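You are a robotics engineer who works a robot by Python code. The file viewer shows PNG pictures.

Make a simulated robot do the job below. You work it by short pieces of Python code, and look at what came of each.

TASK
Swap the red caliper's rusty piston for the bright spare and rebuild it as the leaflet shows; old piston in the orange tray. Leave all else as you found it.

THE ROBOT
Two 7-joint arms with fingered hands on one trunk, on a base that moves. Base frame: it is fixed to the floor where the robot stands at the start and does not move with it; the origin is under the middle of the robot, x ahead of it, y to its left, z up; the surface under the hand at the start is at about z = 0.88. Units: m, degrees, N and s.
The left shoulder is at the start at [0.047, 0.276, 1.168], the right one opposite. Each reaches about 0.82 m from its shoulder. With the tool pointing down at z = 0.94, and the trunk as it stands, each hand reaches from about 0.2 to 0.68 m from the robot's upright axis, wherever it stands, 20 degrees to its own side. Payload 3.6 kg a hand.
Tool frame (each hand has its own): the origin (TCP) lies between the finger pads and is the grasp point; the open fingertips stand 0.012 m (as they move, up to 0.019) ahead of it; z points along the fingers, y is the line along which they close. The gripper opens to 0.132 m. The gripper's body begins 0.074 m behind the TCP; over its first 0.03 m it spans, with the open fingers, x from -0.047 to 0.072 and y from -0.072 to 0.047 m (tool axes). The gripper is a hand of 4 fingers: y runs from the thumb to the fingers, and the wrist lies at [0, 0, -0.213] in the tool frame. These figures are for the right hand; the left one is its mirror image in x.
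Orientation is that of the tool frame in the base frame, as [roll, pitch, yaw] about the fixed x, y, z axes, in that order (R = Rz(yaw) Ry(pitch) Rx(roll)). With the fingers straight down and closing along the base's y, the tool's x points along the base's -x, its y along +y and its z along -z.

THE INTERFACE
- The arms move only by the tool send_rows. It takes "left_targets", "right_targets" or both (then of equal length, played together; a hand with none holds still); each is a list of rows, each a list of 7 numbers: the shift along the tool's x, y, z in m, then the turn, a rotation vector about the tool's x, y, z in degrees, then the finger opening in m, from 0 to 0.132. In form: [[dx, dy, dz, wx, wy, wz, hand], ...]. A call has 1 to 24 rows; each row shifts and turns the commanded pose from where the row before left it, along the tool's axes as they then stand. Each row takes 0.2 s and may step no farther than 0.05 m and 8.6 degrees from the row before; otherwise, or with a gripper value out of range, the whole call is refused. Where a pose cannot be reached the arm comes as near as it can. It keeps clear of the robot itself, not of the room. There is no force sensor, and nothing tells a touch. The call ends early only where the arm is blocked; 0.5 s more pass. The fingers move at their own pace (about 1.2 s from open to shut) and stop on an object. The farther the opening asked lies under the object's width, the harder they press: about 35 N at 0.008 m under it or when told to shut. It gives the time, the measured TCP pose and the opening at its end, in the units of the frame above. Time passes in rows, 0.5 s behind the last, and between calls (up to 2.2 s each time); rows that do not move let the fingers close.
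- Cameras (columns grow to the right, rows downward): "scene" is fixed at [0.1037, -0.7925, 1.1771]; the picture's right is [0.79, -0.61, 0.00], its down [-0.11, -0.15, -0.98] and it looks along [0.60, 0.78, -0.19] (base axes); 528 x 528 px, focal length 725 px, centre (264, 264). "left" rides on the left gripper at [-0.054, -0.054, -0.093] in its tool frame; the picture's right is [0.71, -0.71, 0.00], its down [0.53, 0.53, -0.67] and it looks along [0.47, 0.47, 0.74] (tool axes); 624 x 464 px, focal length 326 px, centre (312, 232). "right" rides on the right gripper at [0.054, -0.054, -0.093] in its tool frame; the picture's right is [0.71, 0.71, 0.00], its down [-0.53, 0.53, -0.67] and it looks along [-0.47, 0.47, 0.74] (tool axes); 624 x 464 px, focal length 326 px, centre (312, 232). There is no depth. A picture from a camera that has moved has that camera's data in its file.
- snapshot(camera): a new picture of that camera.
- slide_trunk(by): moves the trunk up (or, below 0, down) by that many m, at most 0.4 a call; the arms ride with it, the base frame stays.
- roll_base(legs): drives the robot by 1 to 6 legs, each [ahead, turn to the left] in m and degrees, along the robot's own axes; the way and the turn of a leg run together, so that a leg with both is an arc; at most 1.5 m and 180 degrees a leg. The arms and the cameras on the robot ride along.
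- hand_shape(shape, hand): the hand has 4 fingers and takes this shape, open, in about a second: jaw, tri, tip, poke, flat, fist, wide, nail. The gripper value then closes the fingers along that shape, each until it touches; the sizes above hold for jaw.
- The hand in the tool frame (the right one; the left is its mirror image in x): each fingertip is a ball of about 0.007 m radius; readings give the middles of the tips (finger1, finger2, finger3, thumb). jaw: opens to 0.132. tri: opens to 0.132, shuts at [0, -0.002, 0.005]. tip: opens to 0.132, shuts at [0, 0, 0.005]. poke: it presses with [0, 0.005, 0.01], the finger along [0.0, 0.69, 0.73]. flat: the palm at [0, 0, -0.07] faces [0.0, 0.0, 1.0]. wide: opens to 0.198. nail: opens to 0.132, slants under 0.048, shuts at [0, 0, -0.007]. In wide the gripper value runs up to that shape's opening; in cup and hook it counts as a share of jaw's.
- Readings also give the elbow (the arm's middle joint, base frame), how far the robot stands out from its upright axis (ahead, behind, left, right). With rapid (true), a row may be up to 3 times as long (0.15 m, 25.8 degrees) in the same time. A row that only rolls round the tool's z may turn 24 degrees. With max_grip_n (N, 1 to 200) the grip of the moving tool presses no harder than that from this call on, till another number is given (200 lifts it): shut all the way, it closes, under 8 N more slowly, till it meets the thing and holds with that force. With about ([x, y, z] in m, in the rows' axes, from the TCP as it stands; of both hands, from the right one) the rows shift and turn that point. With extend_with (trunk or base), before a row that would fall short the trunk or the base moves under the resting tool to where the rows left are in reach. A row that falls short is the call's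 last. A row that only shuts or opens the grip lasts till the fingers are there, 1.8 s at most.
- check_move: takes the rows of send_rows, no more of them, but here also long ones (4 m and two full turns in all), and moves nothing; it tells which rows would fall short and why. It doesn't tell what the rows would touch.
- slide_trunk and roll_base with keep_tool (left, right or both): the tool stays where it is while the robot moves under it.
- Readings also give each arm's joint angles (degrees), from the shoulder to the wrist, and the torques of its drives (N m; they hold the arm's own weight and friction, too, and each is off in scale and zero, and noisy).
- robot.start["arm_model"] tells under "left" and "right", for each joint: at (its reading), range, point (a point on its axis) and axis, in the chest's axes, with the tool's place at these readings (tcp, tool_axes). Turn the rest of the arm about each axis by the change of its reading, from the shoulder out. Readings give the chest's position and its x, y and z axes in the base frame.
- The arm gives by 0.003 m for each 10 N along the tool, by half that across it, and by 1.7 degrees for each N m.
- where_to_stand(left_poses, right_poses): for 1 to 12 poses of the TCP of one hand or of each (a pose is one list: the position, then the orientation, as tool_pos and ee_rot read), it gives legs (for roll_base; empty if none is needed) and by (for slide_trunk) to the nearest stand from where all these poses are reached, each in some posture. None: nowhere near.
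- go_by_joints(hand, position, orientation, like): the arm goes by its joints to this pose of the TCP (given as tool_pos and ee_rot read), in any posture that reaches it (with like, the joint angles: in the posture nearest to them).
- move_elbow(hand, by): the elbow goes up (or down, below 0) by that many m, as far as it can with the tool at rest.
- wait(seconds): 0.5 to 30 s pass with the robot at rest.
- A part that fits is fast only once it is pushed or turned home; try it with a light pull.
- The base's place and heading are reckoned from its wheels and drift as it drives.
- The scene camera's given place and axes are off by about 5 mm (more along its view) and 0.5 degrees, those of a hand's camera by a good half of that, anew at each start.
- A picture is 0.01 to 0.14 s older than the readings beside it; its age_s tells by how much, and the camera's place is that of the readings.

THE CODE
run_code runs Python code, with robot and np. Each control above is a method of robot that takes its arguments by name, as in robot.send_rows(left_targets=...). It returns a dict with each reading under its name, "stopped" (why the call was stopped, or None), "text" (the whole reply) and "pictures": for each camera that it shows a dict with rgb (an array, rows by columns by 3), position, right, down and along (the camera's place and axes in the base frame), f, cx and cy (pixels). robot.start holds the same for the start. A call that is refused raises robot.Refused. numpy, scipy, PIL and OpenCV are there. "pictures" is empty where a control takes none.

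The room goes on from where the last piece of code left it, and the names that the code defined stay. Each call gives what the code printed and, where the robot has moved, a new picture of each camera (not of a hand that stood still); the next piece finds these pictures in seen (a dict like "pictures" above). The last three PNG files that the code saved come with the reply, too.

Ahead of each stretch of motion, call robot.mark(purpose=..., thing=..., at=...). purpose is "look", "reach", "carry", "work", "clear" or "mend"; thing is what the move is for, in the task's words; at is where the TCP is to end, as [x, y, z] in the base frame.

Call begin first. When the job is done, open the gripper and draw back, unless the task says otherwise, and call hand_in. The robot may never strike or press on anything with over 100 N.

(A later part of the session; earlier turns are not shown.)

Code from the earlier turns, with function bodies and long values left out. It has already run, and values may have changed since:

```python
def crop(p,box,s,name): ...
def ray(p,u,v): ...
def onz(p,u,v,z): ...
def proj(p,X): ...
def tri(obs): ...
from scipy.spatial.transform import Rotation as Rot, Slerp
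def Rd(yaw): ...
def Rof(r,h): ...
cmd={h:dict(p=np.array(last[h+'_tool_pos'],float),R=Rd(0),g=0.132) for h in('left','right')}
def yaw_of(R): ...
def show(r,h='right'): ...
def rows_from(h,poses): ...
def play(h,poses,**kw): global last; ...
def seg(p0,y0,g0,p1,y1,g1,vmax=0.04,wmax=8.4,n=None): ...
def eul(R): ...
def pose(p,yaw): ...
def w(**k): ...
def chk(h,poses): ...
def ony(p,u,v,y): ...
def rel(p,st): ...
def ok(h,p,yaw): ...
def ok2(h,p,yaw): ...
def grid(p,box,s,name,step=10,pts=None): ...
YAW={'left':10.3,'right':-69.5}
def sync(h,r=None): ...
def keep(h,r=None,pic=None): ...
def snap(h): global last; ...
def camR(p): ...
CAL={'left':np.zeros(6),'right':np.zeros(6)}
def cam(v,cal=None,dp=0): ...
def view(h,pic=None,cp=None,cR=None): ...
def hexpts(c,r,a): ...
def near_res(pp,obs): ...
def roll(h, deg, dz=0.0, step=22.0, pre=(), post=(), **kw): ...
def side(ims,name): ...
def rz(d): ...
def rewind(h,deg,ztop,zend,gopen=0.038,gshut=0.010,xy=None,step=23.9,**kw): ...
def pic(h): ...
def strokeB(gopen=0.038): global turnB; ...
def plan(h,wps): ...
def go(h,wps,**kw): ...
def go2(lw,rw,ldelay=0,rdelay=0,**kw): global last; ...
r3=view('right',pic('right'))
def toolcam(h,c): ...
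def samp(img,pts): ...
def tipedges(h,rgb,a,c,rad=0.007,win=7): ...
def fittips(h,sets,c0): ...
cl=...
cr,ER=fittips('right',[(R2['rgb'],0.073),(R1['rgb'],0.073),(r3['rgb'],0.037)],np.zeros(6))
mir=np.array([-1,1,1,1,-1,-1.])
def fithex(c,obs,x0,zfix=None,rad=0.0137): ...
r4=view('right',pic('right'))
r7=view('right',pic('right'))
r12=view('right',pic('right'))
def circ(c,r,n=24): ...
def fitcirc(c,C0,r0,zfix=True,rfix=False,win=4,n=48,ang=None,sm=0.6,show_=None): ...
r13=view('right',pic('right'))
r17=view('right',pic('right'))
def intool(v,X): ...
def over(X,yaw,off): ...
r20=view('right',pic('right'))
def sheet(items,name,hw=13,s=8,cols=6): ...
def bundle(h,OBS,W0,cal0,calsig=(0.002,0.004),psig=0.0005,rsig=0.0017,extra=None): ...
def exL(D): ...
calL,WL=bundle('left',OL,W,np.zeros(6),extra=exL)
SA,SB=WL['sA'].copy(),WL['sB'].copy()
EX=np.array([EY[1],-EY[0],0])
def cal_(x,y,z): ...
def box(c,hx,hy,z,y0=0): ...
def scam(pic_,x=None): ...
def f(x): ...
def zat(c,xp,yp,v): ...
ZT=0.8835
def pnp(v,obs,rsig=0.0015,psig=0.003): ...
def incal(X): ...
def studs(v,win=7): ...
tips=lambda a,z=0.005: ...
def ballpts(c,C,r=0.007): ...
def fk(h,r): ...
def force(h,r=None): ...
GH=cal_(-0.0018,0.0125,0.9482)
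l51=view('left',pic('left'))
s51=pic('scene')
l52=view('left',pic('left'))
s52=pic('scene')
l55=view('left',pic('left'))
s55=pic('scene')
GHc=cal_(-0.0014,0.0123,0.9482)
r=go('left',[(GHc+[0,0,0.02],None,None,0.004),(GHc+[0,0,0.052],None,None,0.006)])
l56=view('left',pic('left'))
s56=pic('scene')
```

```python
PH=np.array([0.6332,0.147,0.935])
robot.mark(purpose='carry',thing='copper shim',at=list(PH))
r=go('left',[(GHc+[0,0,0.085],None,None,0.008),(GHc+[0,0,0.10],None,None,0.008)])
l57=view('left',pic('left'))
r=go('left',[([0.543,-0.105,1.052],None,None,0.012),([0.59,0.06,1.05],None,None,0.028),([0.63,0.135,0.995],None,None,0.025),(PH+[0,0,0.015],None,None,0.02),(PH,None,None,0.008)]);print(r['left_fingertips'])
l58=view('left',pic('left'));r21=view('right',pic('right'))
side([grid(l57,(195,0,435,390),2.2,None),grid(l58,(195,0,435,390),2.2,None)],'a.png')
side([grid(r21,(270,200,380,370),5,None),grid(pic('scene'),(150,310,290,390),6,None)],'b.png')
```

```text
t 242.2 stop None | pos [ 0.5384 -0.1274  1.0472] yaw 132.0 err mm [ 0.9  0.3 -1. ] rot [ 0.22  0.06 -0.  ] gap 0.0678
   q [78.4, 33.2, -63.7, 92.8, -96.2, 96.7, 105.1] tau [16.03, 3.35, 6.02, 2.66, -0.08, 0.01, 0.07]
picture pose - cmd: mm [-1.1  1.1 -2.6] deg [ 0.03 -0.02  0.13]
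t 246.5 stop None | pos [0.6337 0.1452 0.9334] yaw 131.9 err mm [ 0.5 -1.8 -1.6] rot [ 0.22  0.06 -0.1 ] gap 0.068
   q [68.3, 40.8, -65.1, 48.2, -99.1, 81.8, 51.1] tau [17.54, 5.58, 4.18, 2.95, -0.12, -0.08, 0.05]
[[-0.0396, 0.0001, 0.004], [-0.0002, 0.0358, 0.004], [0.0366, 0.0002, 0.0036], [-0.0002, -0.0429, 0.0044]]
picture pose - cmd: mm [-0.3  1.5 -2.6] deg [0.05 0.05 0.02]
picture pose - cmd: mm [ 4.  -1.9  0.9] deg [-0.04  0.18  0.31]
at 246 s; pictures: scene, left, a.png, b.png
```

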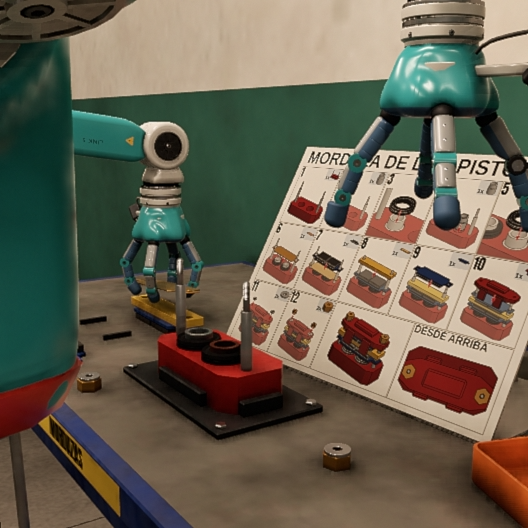

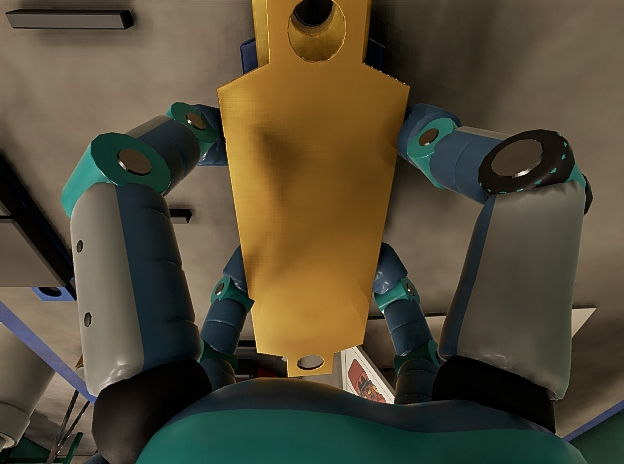

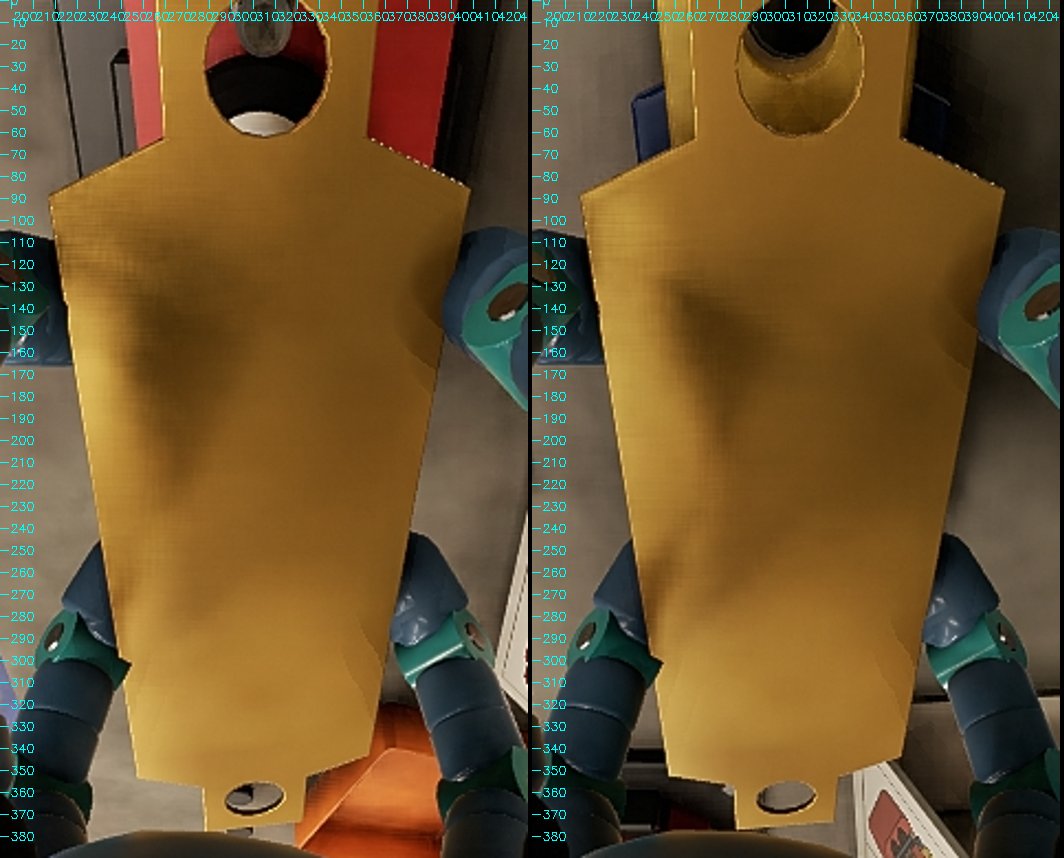

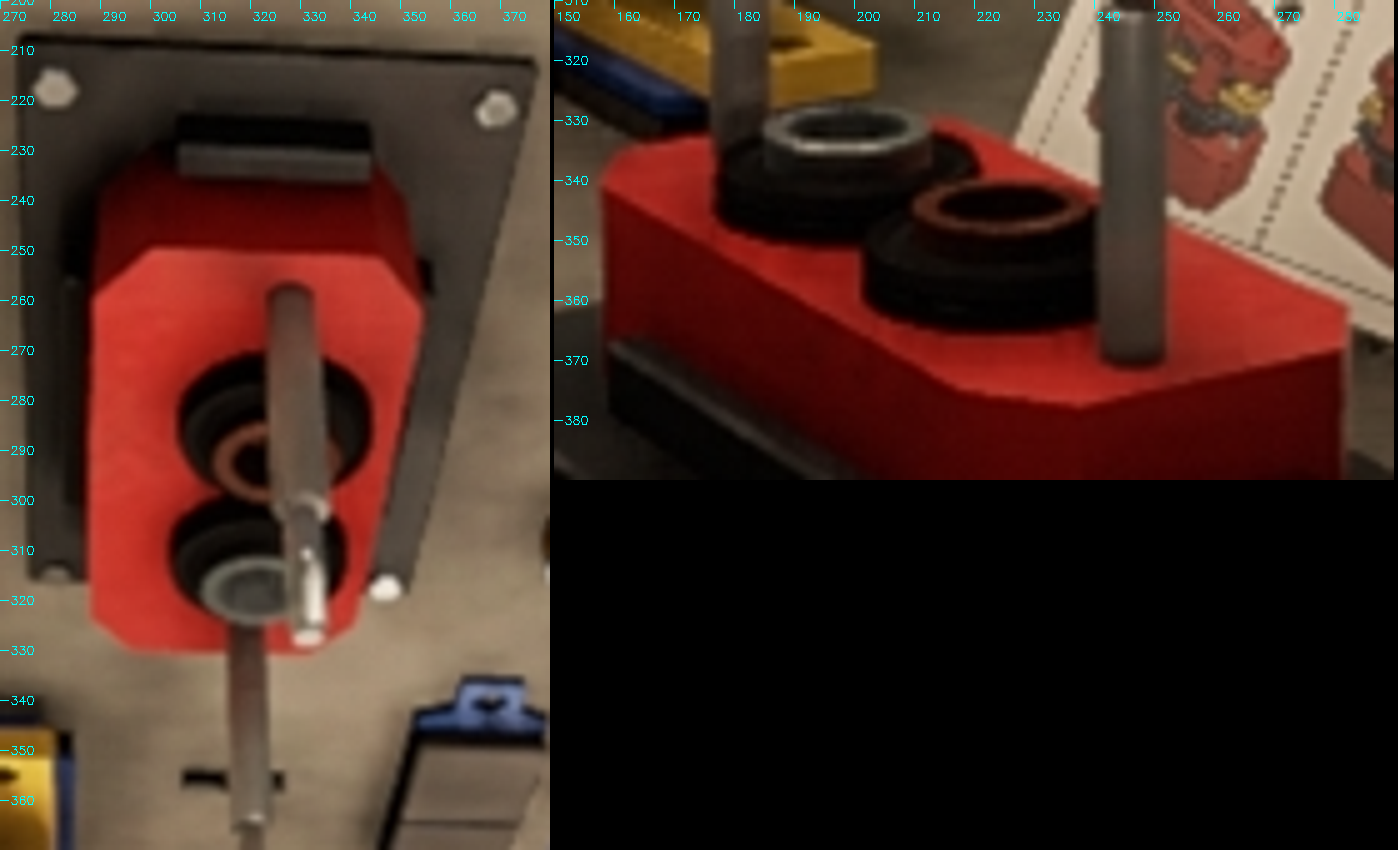

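```python
WR={k:np.array(WL[k]) for k in('fl','fr','bl','br','sA','sB')}
RVs=dict(r3=r3,r4=r4,r7=r7,r12=r12,r13=r13,r17=r17,r20=r20,r21=r21)
items=[('r3','br'),('r3','sA'),('r4','br'),('r4','sA'),('r7','br'),('r12','fr'),('r12','sA'),('r13','fr'),('r13','bl'),('r13','sA'),('r13','sB'),('r17','fr'),('r17','sB'),('r20','br'),('r21','br'),('r21','fr'),('r21','fl'),('r21','sA')]
sheet([(a+' '+b,cam(RVs[a]),WR[b]) for a,b in items],'a.png',cols=5,s=8,hw=15)
```

```text
r3 br [391.6  77.6]; r3 sA [316.8 122.8]; r4 br [404.3  99.4]; r4 sA [320.1 173.4]; r7 br [407.9  14.5]; r12 fr [391.   89.5]; r12 sA [312.3 164.9]; r13 fr [404.1  68.1]; r13 bl [178.6 242. ]; r13 sA [310.3 207. ]; r13 sB [221.5 377.2]; r17 fr [400.7  60.1]; r17 sB [226.7 354.8]; r20 br [212.5 316.8]; r21 br [277.9 217.9]; r21 fr [366.8 221.5]; r21 fl [345.5 317.6]; r21 sA [328.3 327.1];
at 246 s; pictures: a.png
```

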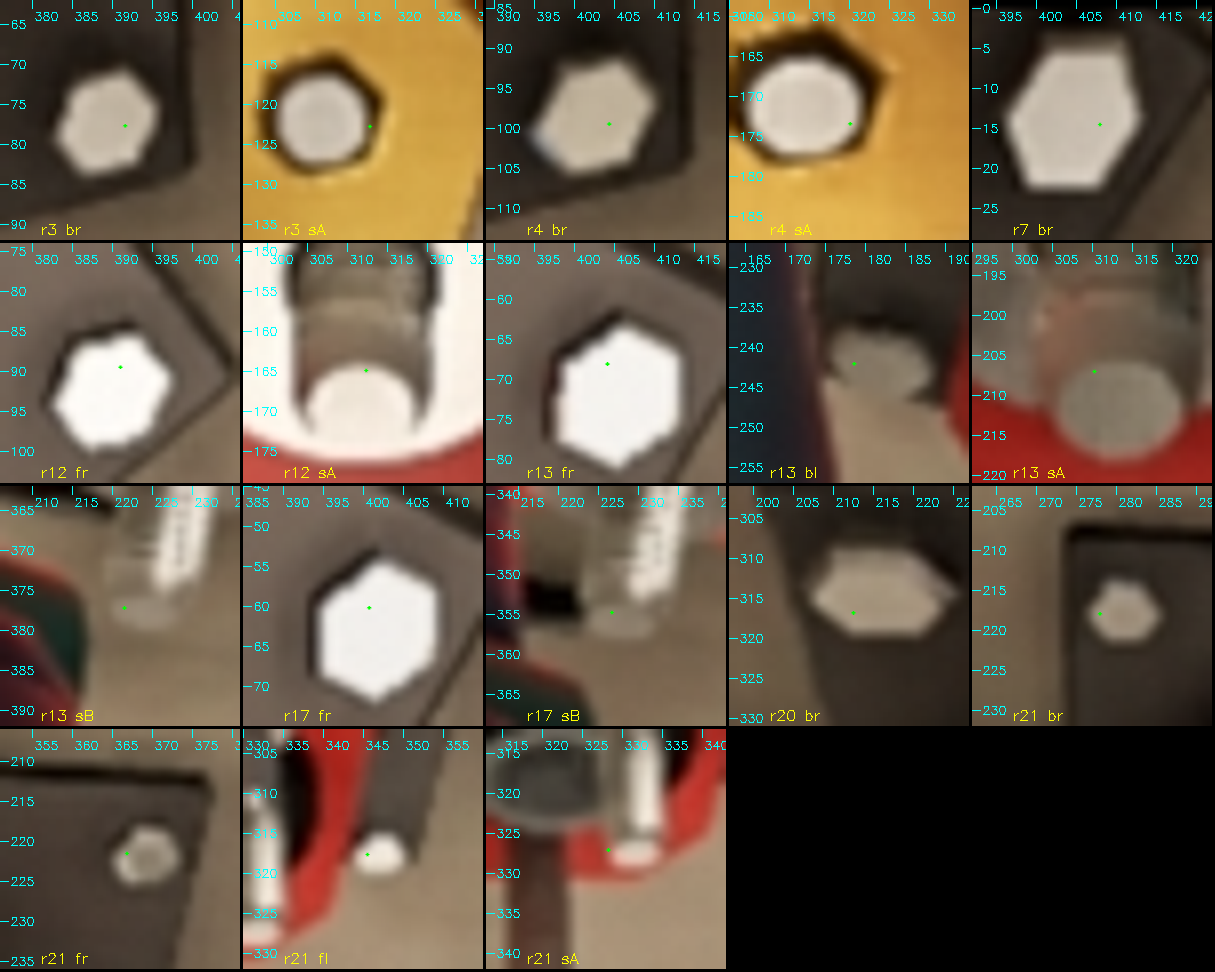

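```python
OR=[(r3,dict(br=(389.3,77.5),sA=(310.7,122))),(r4,dict(br=(402.2,98.7),sA=(314.3,171.3))),(r7,dict(br=(404.5,14))),(r12,dict(fr=(390,92.7),sA=(311.7,170.3))),
(r13,dict(fr=(405.5,72),bl=(182,242.3),sA=(313.4,211.8),sB=(224.5,377.5))),(r17,dict(fr=(401.8,63.2),sB=(227.7,355.8))),(r20,dict(br=(215,315.3))),(r21,dict(br=(280.8,218),fr=(369.1,222),fl=(346.9,317.9),sA=(331.7,327.5)))]
def exR(D):
    r=[]
    for k in('fl','fr','bl','br'): r+=list(((D[k]-D['fr'])-(WL[k]-WL['fr']))/0.0004)
    for k in('sA','sB'): r+=list(((D[k]-D['fr'])-(WL[k]-WL['fr']))/0.0007)
    return r
c0=cr-(cl-calL)*mir;print(c0)
calR,WRr=bundle('right',OR,WR,c0,calsig=(0.0012,0.003),psig=0.0008,extra=exR)
print({k:((WRr[k]-WL[k])*1000).round(1) for k in WRr})
CAL['right']=calR.copy()
sc=scam(pic('scene'))
for nm,y0 in(('A',-0.025),('B',0.025)):
    C,rr,pts,e=fitcirc(sc,cal_(0,y0,0.9462),0.015,win=2.5);print(nm,incal(C),rr,e)
grid(sc,(165,318,255,375),12,'a.png',pts=proj(sc,np.concatenate([np.r_[circ(cal_(0,y0,0.9462),0.015),circ(cal_(0,y0,0.930),0.023),circ(cal_(0,y0,0.941),0.022)] for y0 in(-0.025,0.025)])));
```

```text
[-0.00203032  0.00156238  0.00088845 -0.00079144 -0.00107558  0.00060915]
cost 7.96870513597136 cal [-2.76  1.78  0.82] [-0.05 -0.05 -0.11] +- [0.49 0.48 1.15]
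bl [ 0.6022 -0.0376  0.8917]
br [ 0.5906 -0.2471  0.8919]
fl [ 0.4927 -0.0317  0.892 ]
fr [ 0.4808 -0.2412  0.8921]
sA [ 0.5323 -0.2112  1.0216]
sB [ 0.5404 -0.0657  1.0219]
[[0.6, 0.3, -0.3], [-0.4, 0.4, 0.2], [-0.8, -0.6, 0.2], [-0.1, -0.4, 0.1], [0.4, -0.3, 0.2], [-0.3, 0.2, -0.5], [-0.3, 0.3, 0.3], [0.9, 0.1, -0.1]]
{'bl': array([-1.7,  1.3, -1.1]), 'br': array([-1.6,  1.2, -1.1]), 'fl': array([-1.4,  1.5, -0.9]), 'fr': array([-1.7,  1.4, -0.9]), 'sA': array([-2.1,  1.7, -0.7]), 'sB': array([-1.7,  1.6, -0.5])}
A [-0.0021 -0.0276  0.9462] 0.013444873470018864 0.41051469309990457
B [-0.0018  0.0242  0.9462] 0.014330206918046096 0.9645353432093549
at 246 s; pictures: a.png
```

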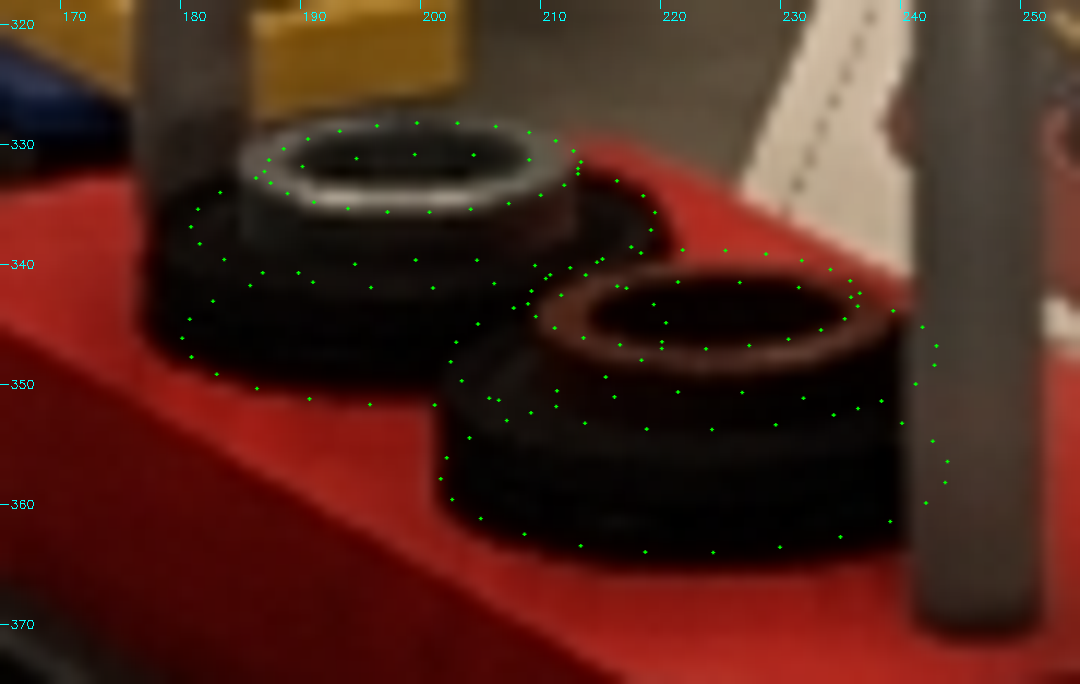

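```python
TILT={'left':0.0,'right':0.0}
def Rdt(y,t): return Rot.from_rotvec(EX*np.radians(t)).as_matrix()@Rd(y)
def plan(h,wps):
    p,y,g,t=cmd[h]['p'],YAW[h],cmd[h]['g'],TILT[h];poses=[]
    for w_ in wps:
        w_=list(w_)+[None]*(5-len(w_))
        q=p if w_[0] is None else np.array(w_[0],float);yy=y if w_[1] is None else w_[1];gg=g if w_[2] is None else w_[2];tt=t if w_[4] is None else w_[4]
        n=max(1,int(np.ceil(max(np.linalg.norm(q-p)/(w_[3] or 0.04),np.hypot(yy-y,tt-t)/8.2)-1e-9)))
        poses+=[(p+(q-p)*k/n,Rdt(y+(yy-y)*k/n,t+(tt-t)*k/n),g+(gg-g)*k/n) for k in range(1,n+1)]
        p,y,g,t=q,yy,gg,tt
    plan.tilt[h]=t
    return poses,y
plan.tilt={}
def go(h,wps,**kw):
    poses,y=plan(h,wps);r=play(h,poses,**kw);YAW[h]=y;TILT[h]=plan.tilt[h];return r
DR=np.array([-0.0017,0.0014,-0.0009])
def calr(x,y,z): return cal_(x,y,z)+DR
GBo=calr(0,-0.0267,0.9432)
robot.mark(purpose='reach',thing='rubber boot of the rusty piston',at=list(GBo))
r=robot.hand_shape(shape='jaw',hand='right');last=r;cmd['right']['g']=0.132
r=go('right',[([0.54,-0.26,1.10],-15,0.08,0.04,-2),(GBo+[0,0,0.11],-48,0.066,0.03,-3.5),(GBo+[0,0,0.035],None,None,0.02)],max_grip_n=30)
r22=view('right',pic('right'))
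C,rr,pts,e=fitcirc(cam(r22),calr(0,-0.027,0.9455),0.015,win=7);print(incal(C-DR),rr,e)
grid(r22,(130,60,500,260),3.3,'a.png',pts=proj(cam(r22),np.r_[circ(C,rr),circ(calr(0,-0.027,0.9295),0.024),circ(calr(0,0.027,0.9455),0.015),[SA+DR,SB+DR]]));
```

```text
t 251.3 stop None | pos [ 0.5353 -0.1666  0.9802] yaw -47.4 err mm [ 0.2 -1.2  2.9] rot [-0.11 -0.07  0.55] gap 0.0656
   q [93.9, 8.9, -89.9, 66.5, 97.7, -78.1, 42.2] tau [15.72, 4.07, 4.74, -0.61, -0.07, 0.03, -0.01]
picture pose - cmd: mm [ 1.4 -0.1  1.9] deg [-0.11 -0.06  0.49]
[ 0.0017 -0.027   0.9455] 0.01600520203609911 0.14794903416622332
at 251 s; pictures: scene, right, a.png
```

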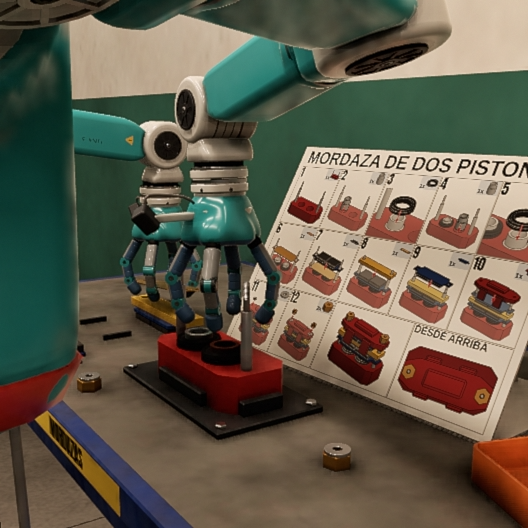

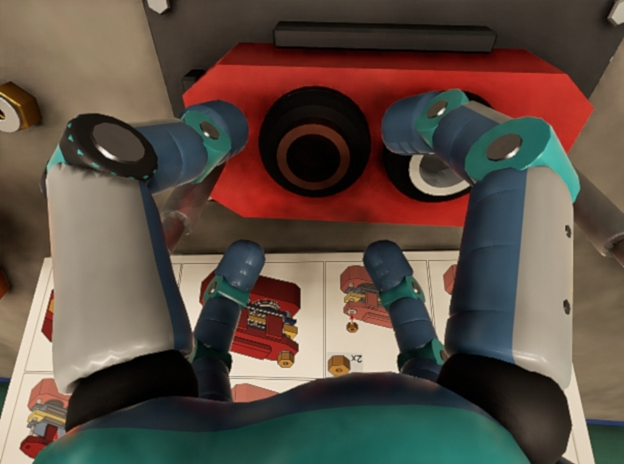

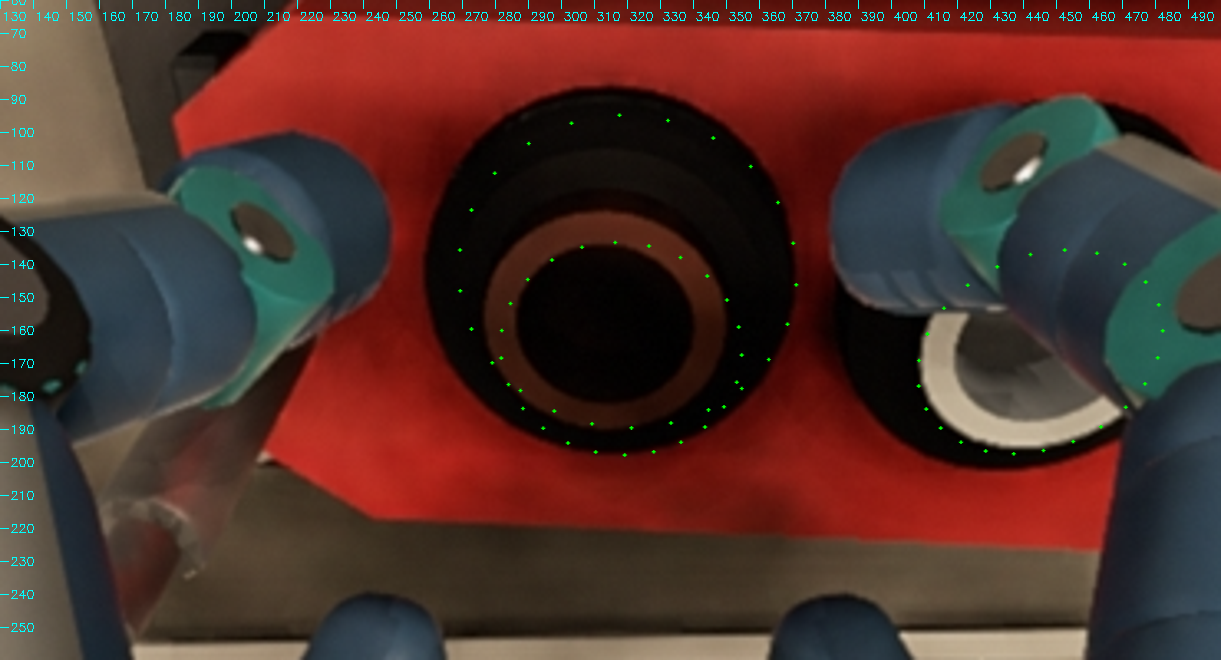

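```python
def circ_from_pts(c,pts,z):
    X=np.array([onz(c,*q,z)[:2] for q in pts]);A=np.c_[2*X,np.ones(len(X))];s_=np.linalg.lstsq(A,(X**2).sum(1),rcond=None)[0]
    return np.r_[s_[:2],z],np.sqrt(s_[2]+s_[:2]@s_[:2])
c=cam(r22)
for z in (0.9446,0.9426):
    C,rr=circ_from_pts(c,[(277,157),(350,158),(313,124),(313,190)],z);C,rr,pts,e=fitcirc(c,C,rr,win=2.5);print('outer',incal(C-DR),rr,e)
    Ci,ri=circ_from_pts(c,[(286,158),(340,158),(313,133.5),(313,182)],z);Ci,ri,pts,e=fitcirc(c,Ci,ri,win=2.5);print('inner',incal(Ci-DR),ri,e)
    Cb,rb=circ_from_pts(c,[(409,169),(440,195),(418,186),(465,188)],z);print('B',incal(Cb-DR),rb)
    Cb,rb=circ_from_pts(c,[(259,142),(371,145),(314,86),(280,100),(350,101)],z-0.013);print('boot',incal(Cb-DR),rb)
sc=scam(pic('scene'))
def rtips(a,z=0.005): return cmd['right']['p']-DR+np.array([[a,0,z],[0,a,z],[-a,0,z],[0,-a,z]])@cmd['right']['R'].T
grid(sc,(160,270,295,385),8,'a.png',pts=np.concatenate([ballpts(sc,C) for C in rtips(0.040)]))
im=np.clip((r22['rgb']/255.)**0.45*255,0,255).astype(np.uint8);grid(dict(rgb=im),(240,70,390,215),6,'b.png');
```

```text
outer [-0.0024 -0.0291  0.9455] 0.015723420241451756 0.04818750746169408
inner [-0.0023 -0.0291  0.9455] 0.01164613075539701 0.044897592579228214
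B [-0.0028  0.0282  0.9455] 0.016139936761409856
boot [-0.0022 -0.0292  0.9325] 0.025603339613572623
outer [-0.0012 -0.0292  0.9435] 0.015975228889023647 0.04898159835023397
inner [-0.0012 -0.0292  0.9435] 0.011832521182083382 0.045442519201299714
B [-0.0017  0.029   0.9435] 0.016398270114227013
boot [-0.0012 -0.0293  0.9305] 0.025974525321378745
at 251 s; pictures: a.png, b.png
```

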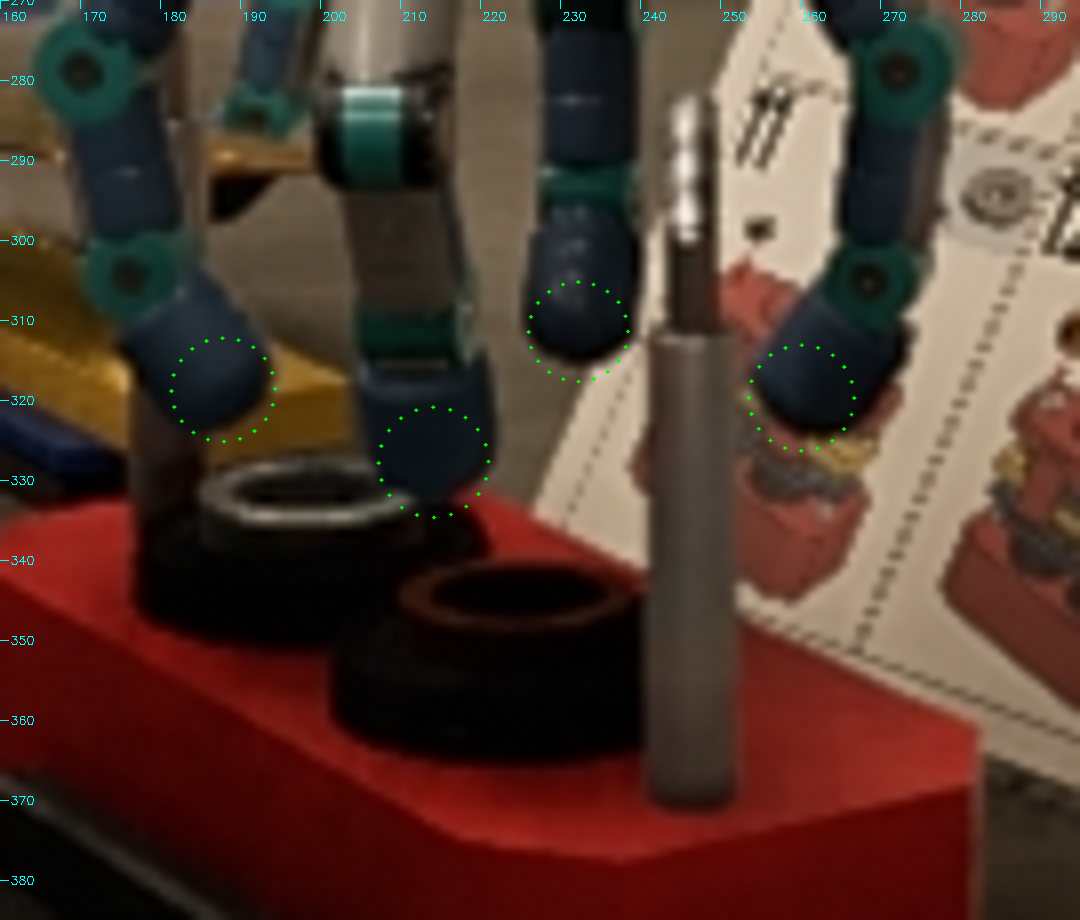

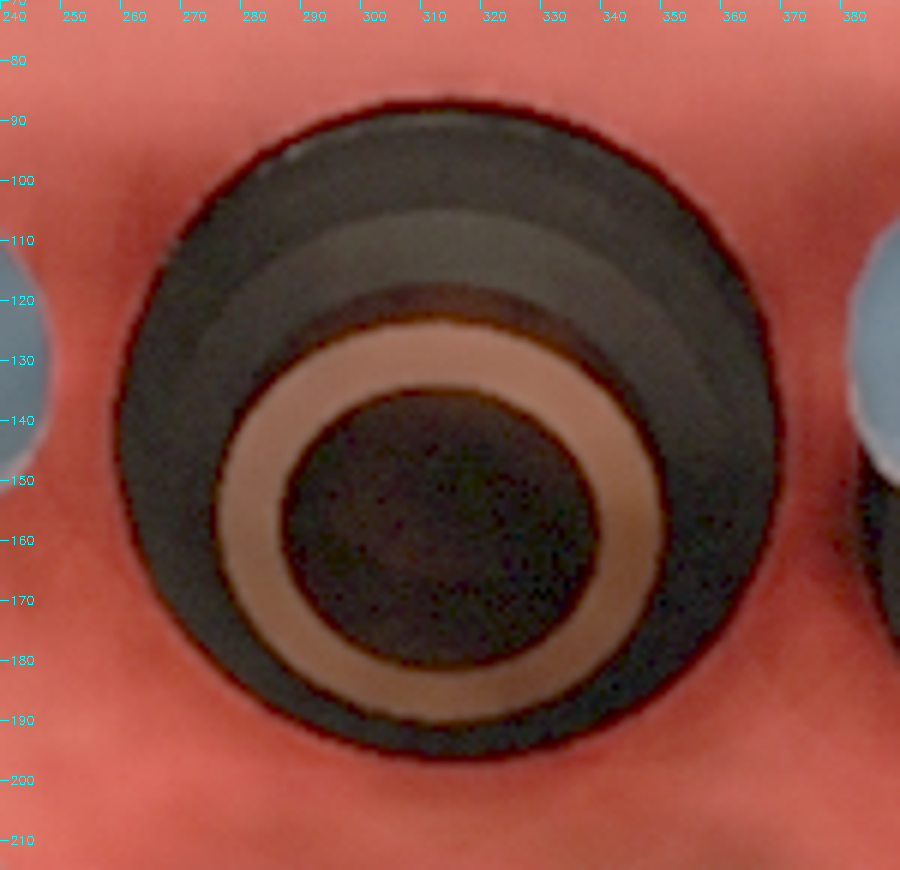

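```python
GBo=calr(-0.0012,-0.0286,0.9425)
r=go('right',[(GBo+[0,0,0.014],None,0.066,0.011,-4.8),(GBo,None,None,0.004)]);force('right')
r23=view('right',pic('right'));s23=pic('scene')
r=go('right',[(None,None,0.036)],max_grip_n=25);print(r['right_fingertips']);force('right')
r24=view('right',pic('right'));s24=pic('scene')
side([grid(v,(200,100,430,300),2.8,None) for v in (r23,r24)],'a.png');side([grid(s_,(160,240,295,385),5,None) for s_ in (s23,s24)],'b.png')
```

```text
t 253.1 stop None | pos [ 0.5346 -0.1676  0.9426] yaw -47.5 err mm [ 0.8 -0.4  1. ] rot [-0.01 -0.15  0.41] gap 0.0656
   q [90.6, 6.1, -91.7, 63.3, 95.3, -76.6, 41.6] tau [14.87, 4.08, 4.18, -0.26, -0.03, -0.09, 0.05]
lateral force on hand x',y': -0.1 0.4 N tau1 14.87 (arm 0.40)
picture pose - cmd: mm [ 0.5 -0.5  1.4] deg [ 0.1  -0.24  0.31]
t 254.2 stop None | pos [ 0.5351 -0.1682  0.9432] yaw -47.5 err mm [ 1.3 -1.   1.6] rot [-0.65 -0.19  0.38] gap 0.0473
   q [90.8, 5.7, -91.9, 62.7, 95.4, -77.4, 41.4] tau [14.1, 2.82, 3.88, -0.35, 0.56, -0.07, 0.03]
[[0.0275, 0.001, 0.0039], [0.0, 0.029, 0.0035], [-0.0269, -0.0002, 0.0031], [0.0, -0.0239, 0.0023]]
lateral force on hand x',y': 2.7 0.2 N tau1 14.10 (arm 0.40)
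picture pose - cmd: mm [ 1.7 -1.5  2.1] deg [-0.74 -0.29  0.53]
at 254 s; pictures: scene, right, a.png, b.png
```

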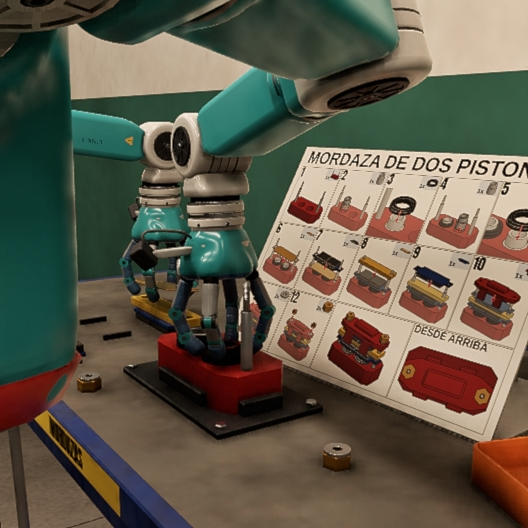

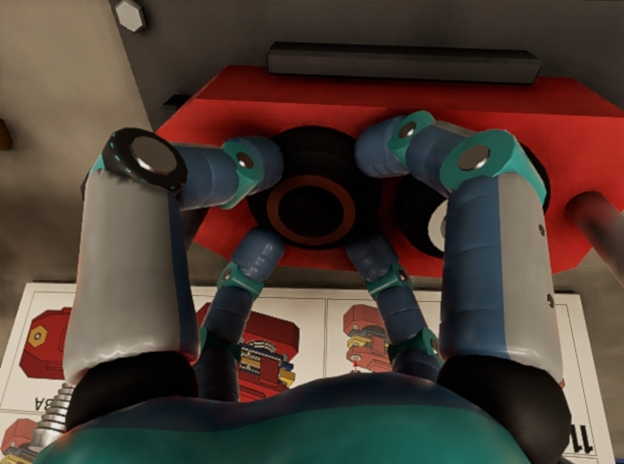

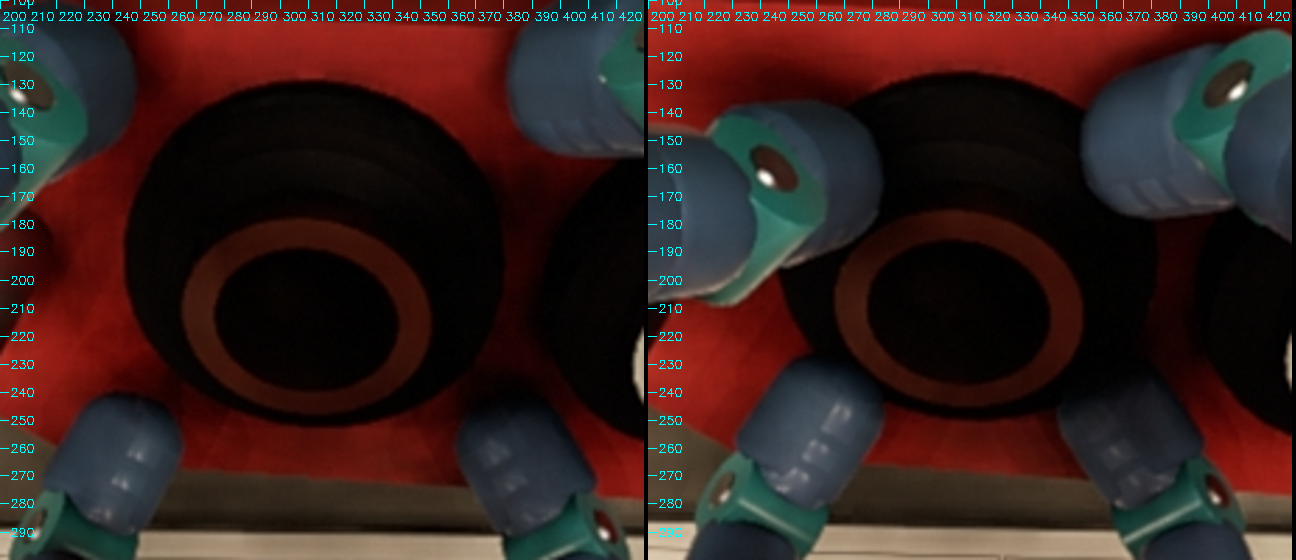

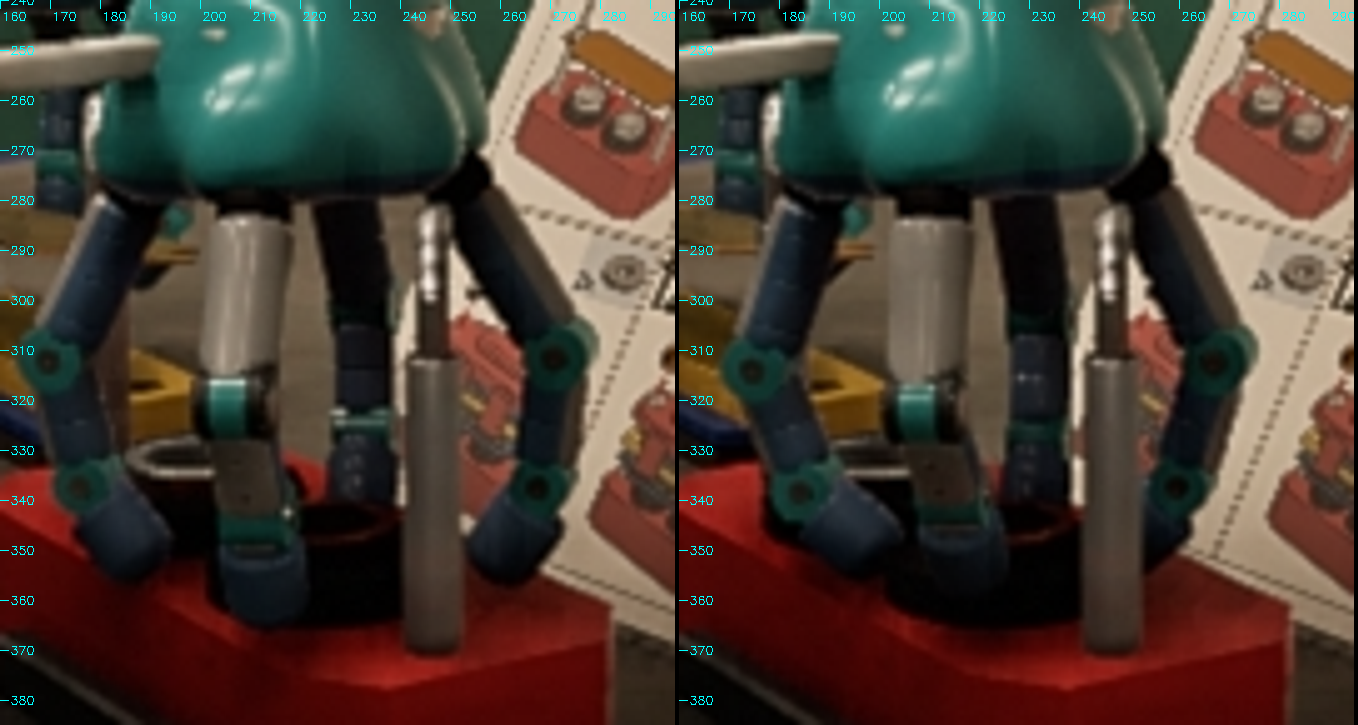

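```python
robot.mark(purpose='work',thing='rubber boot of the rusty piston',at=list(GBo+[0,0,0.03]))
r=go('right',[(GBo+[0,0,0.007],None,None,0.002)]);print(r['right_fingertips']);force('right')
r25=view('right',pic('right'));s25=pic('scene')
def gam(p,g=0.55): return dict(rgb=np.clip((p['rgb']/255.)**g*255,0,255).astype(np.uint8))
side([grid(gam(r25),(200,90,430,300),2.8,None),grid(gam(s25),(160,290,295,385),5,None)],'b.png')
```

```text
t 255.5 stop None | pos [ 0.5331 -0.1676  0.9487] yaw -47.4 err mm [-0.7 -0.4  0.1] rot [-0.16 -0.14  0.5 ] gap 0.047
   q [91.1, 6.6, -91.4, 64.1, 95.5, -77.2, 41.9] tau [16.06, 4.39, 5.05, -0.9, 0.07, -0.08, -0.03]
[[0.0275, 0.001, 0.0039], [0.0, 0.0275, 0.0042], [-0.0279, 0.0002, 0.0037], [0.0, -0.0239, 0.0023]]
lateral force on hand x',y': 0.4 0.4 N tau1 16.06 (arm 0.40)
picture pose - cmd: mm [ 0.1 -2.   0.6] deg [-0.14 -0.24  0.48]
at 255 s; pictures: scene, right, b.png
```

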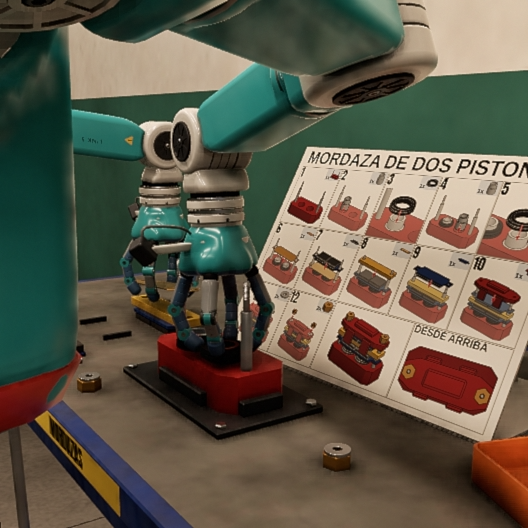

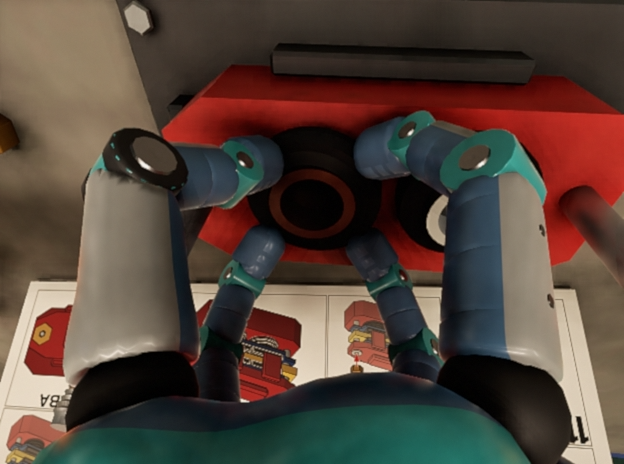

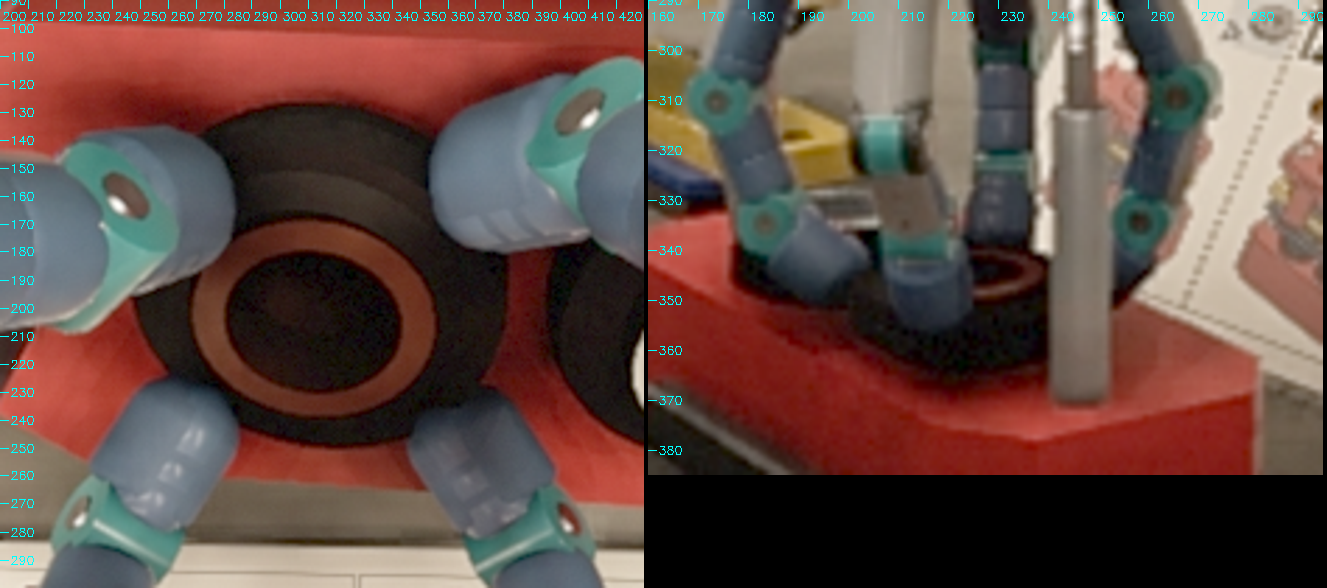

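```python
PBo=np.array([0.505,-0.435,GBo[2]-(0.9295-ZT)-0.0005])
robot.mark(purpose='carry',thing='rubber boot',at=list(PBo))
r=go('right',[(GBo+[0,0,0.014],None,None,0.004),(GBo+[0,0,0.028],None,None,0.007)]);print(r['right_fingertips'])
r26=view('right',pic('right'));s26b=pic('scene')
side([grid(gam(r26),(200,60,430,300),2.8,None),grid(gam(s26b),(160,280,295,385),5,None)],'b.png')
```

```text
t 256.8 stop None | pos [ 0.5343 -0.1691  0.9699] yaw -47.3 err mm [ 0.5 -1.9  0.3] rot [-0.01 -0.01  0.6 ] gap 0.0473
   q [92.7, 8.0, -89.8, 65.7, 96.4, -78.9, 42.3] tau [16.4, 4.23, 4.87, -0.85, -0.02, -0.11, 0.03]
[[0.0275, 0.001, 0.0039], [0.0, 0.0275, 0.0042], [-0.0279, 0.0002, 0.0037], [0.0, -0.0239, 0.0023]]
picture pose - cmd: mm [ 0.5 -1.1  0.2] deg [ 0.01 -0.18  0.5 ]
at 257 s; pictures: scene, right, b.png
```

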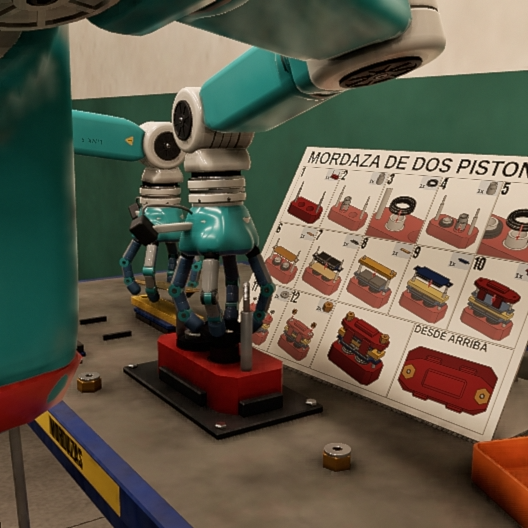

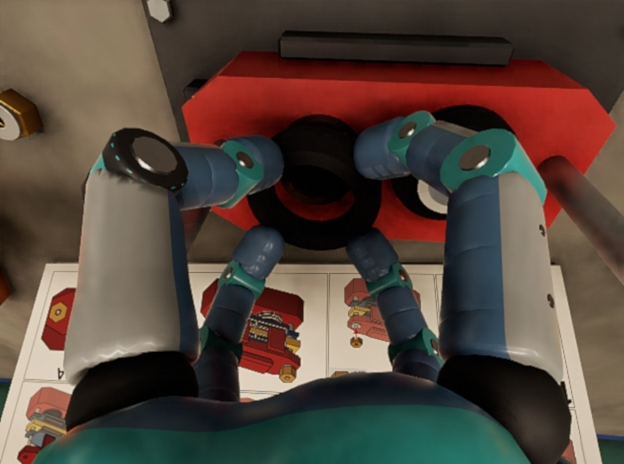

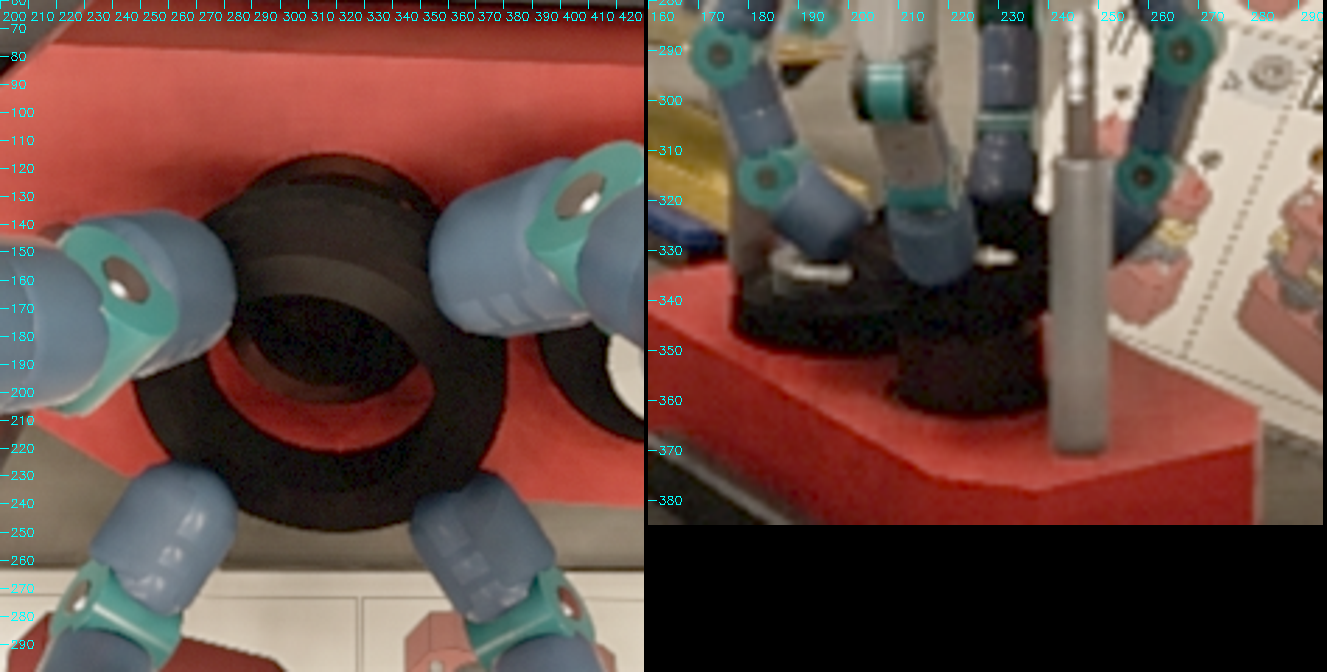

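```python
r=go('right',[(GBo+[0,0,0.075],None,None,0.016),(GBo+[0,0,0.108],None,None,0.017),([0.53,-0.21,1.056],None,None,0.025),([0.515,-0.34,1.04],None,None,0.035),([0.506,-0.425,0.98],None,None,0.035),(PBo+[0,0,0.03],None,None,0.028),(PBo+[0,0,0.007],None,None,0.008)])
r27=view('right',pic('right'));s27=pic('scene')
sc=scam(s27)
side([grid(gam(r27),(200,90,430,300),2.8,None),grid(sc,(340,440,460,528),6,None,pts=proj(sc,circ(np.r_[PBo[:2]-DR[:2],ZT],0.0255)))],'b.png')
```

```text
t 261.1 stop None | pos [ 0.5069 -0.4354  0.9024] yaw -47.4 err mm [ 1.9 -0.4  0.3] rot [-0.01 -0.15  0.51] gap 0.0471
   q [79.3, 51.9, -99.7, 115.1, 77.4, -67.4, 49.6] tau [13.69, 4.05, 4.38, 0.79, -0.13, 0.02, 0.03]
picture pose - cmd: mm [ 1.9 -1.9  0.9] deg [ 0.04 -0.26  0.4 ]
at 261 s; pictures: scene, right, b.png
```

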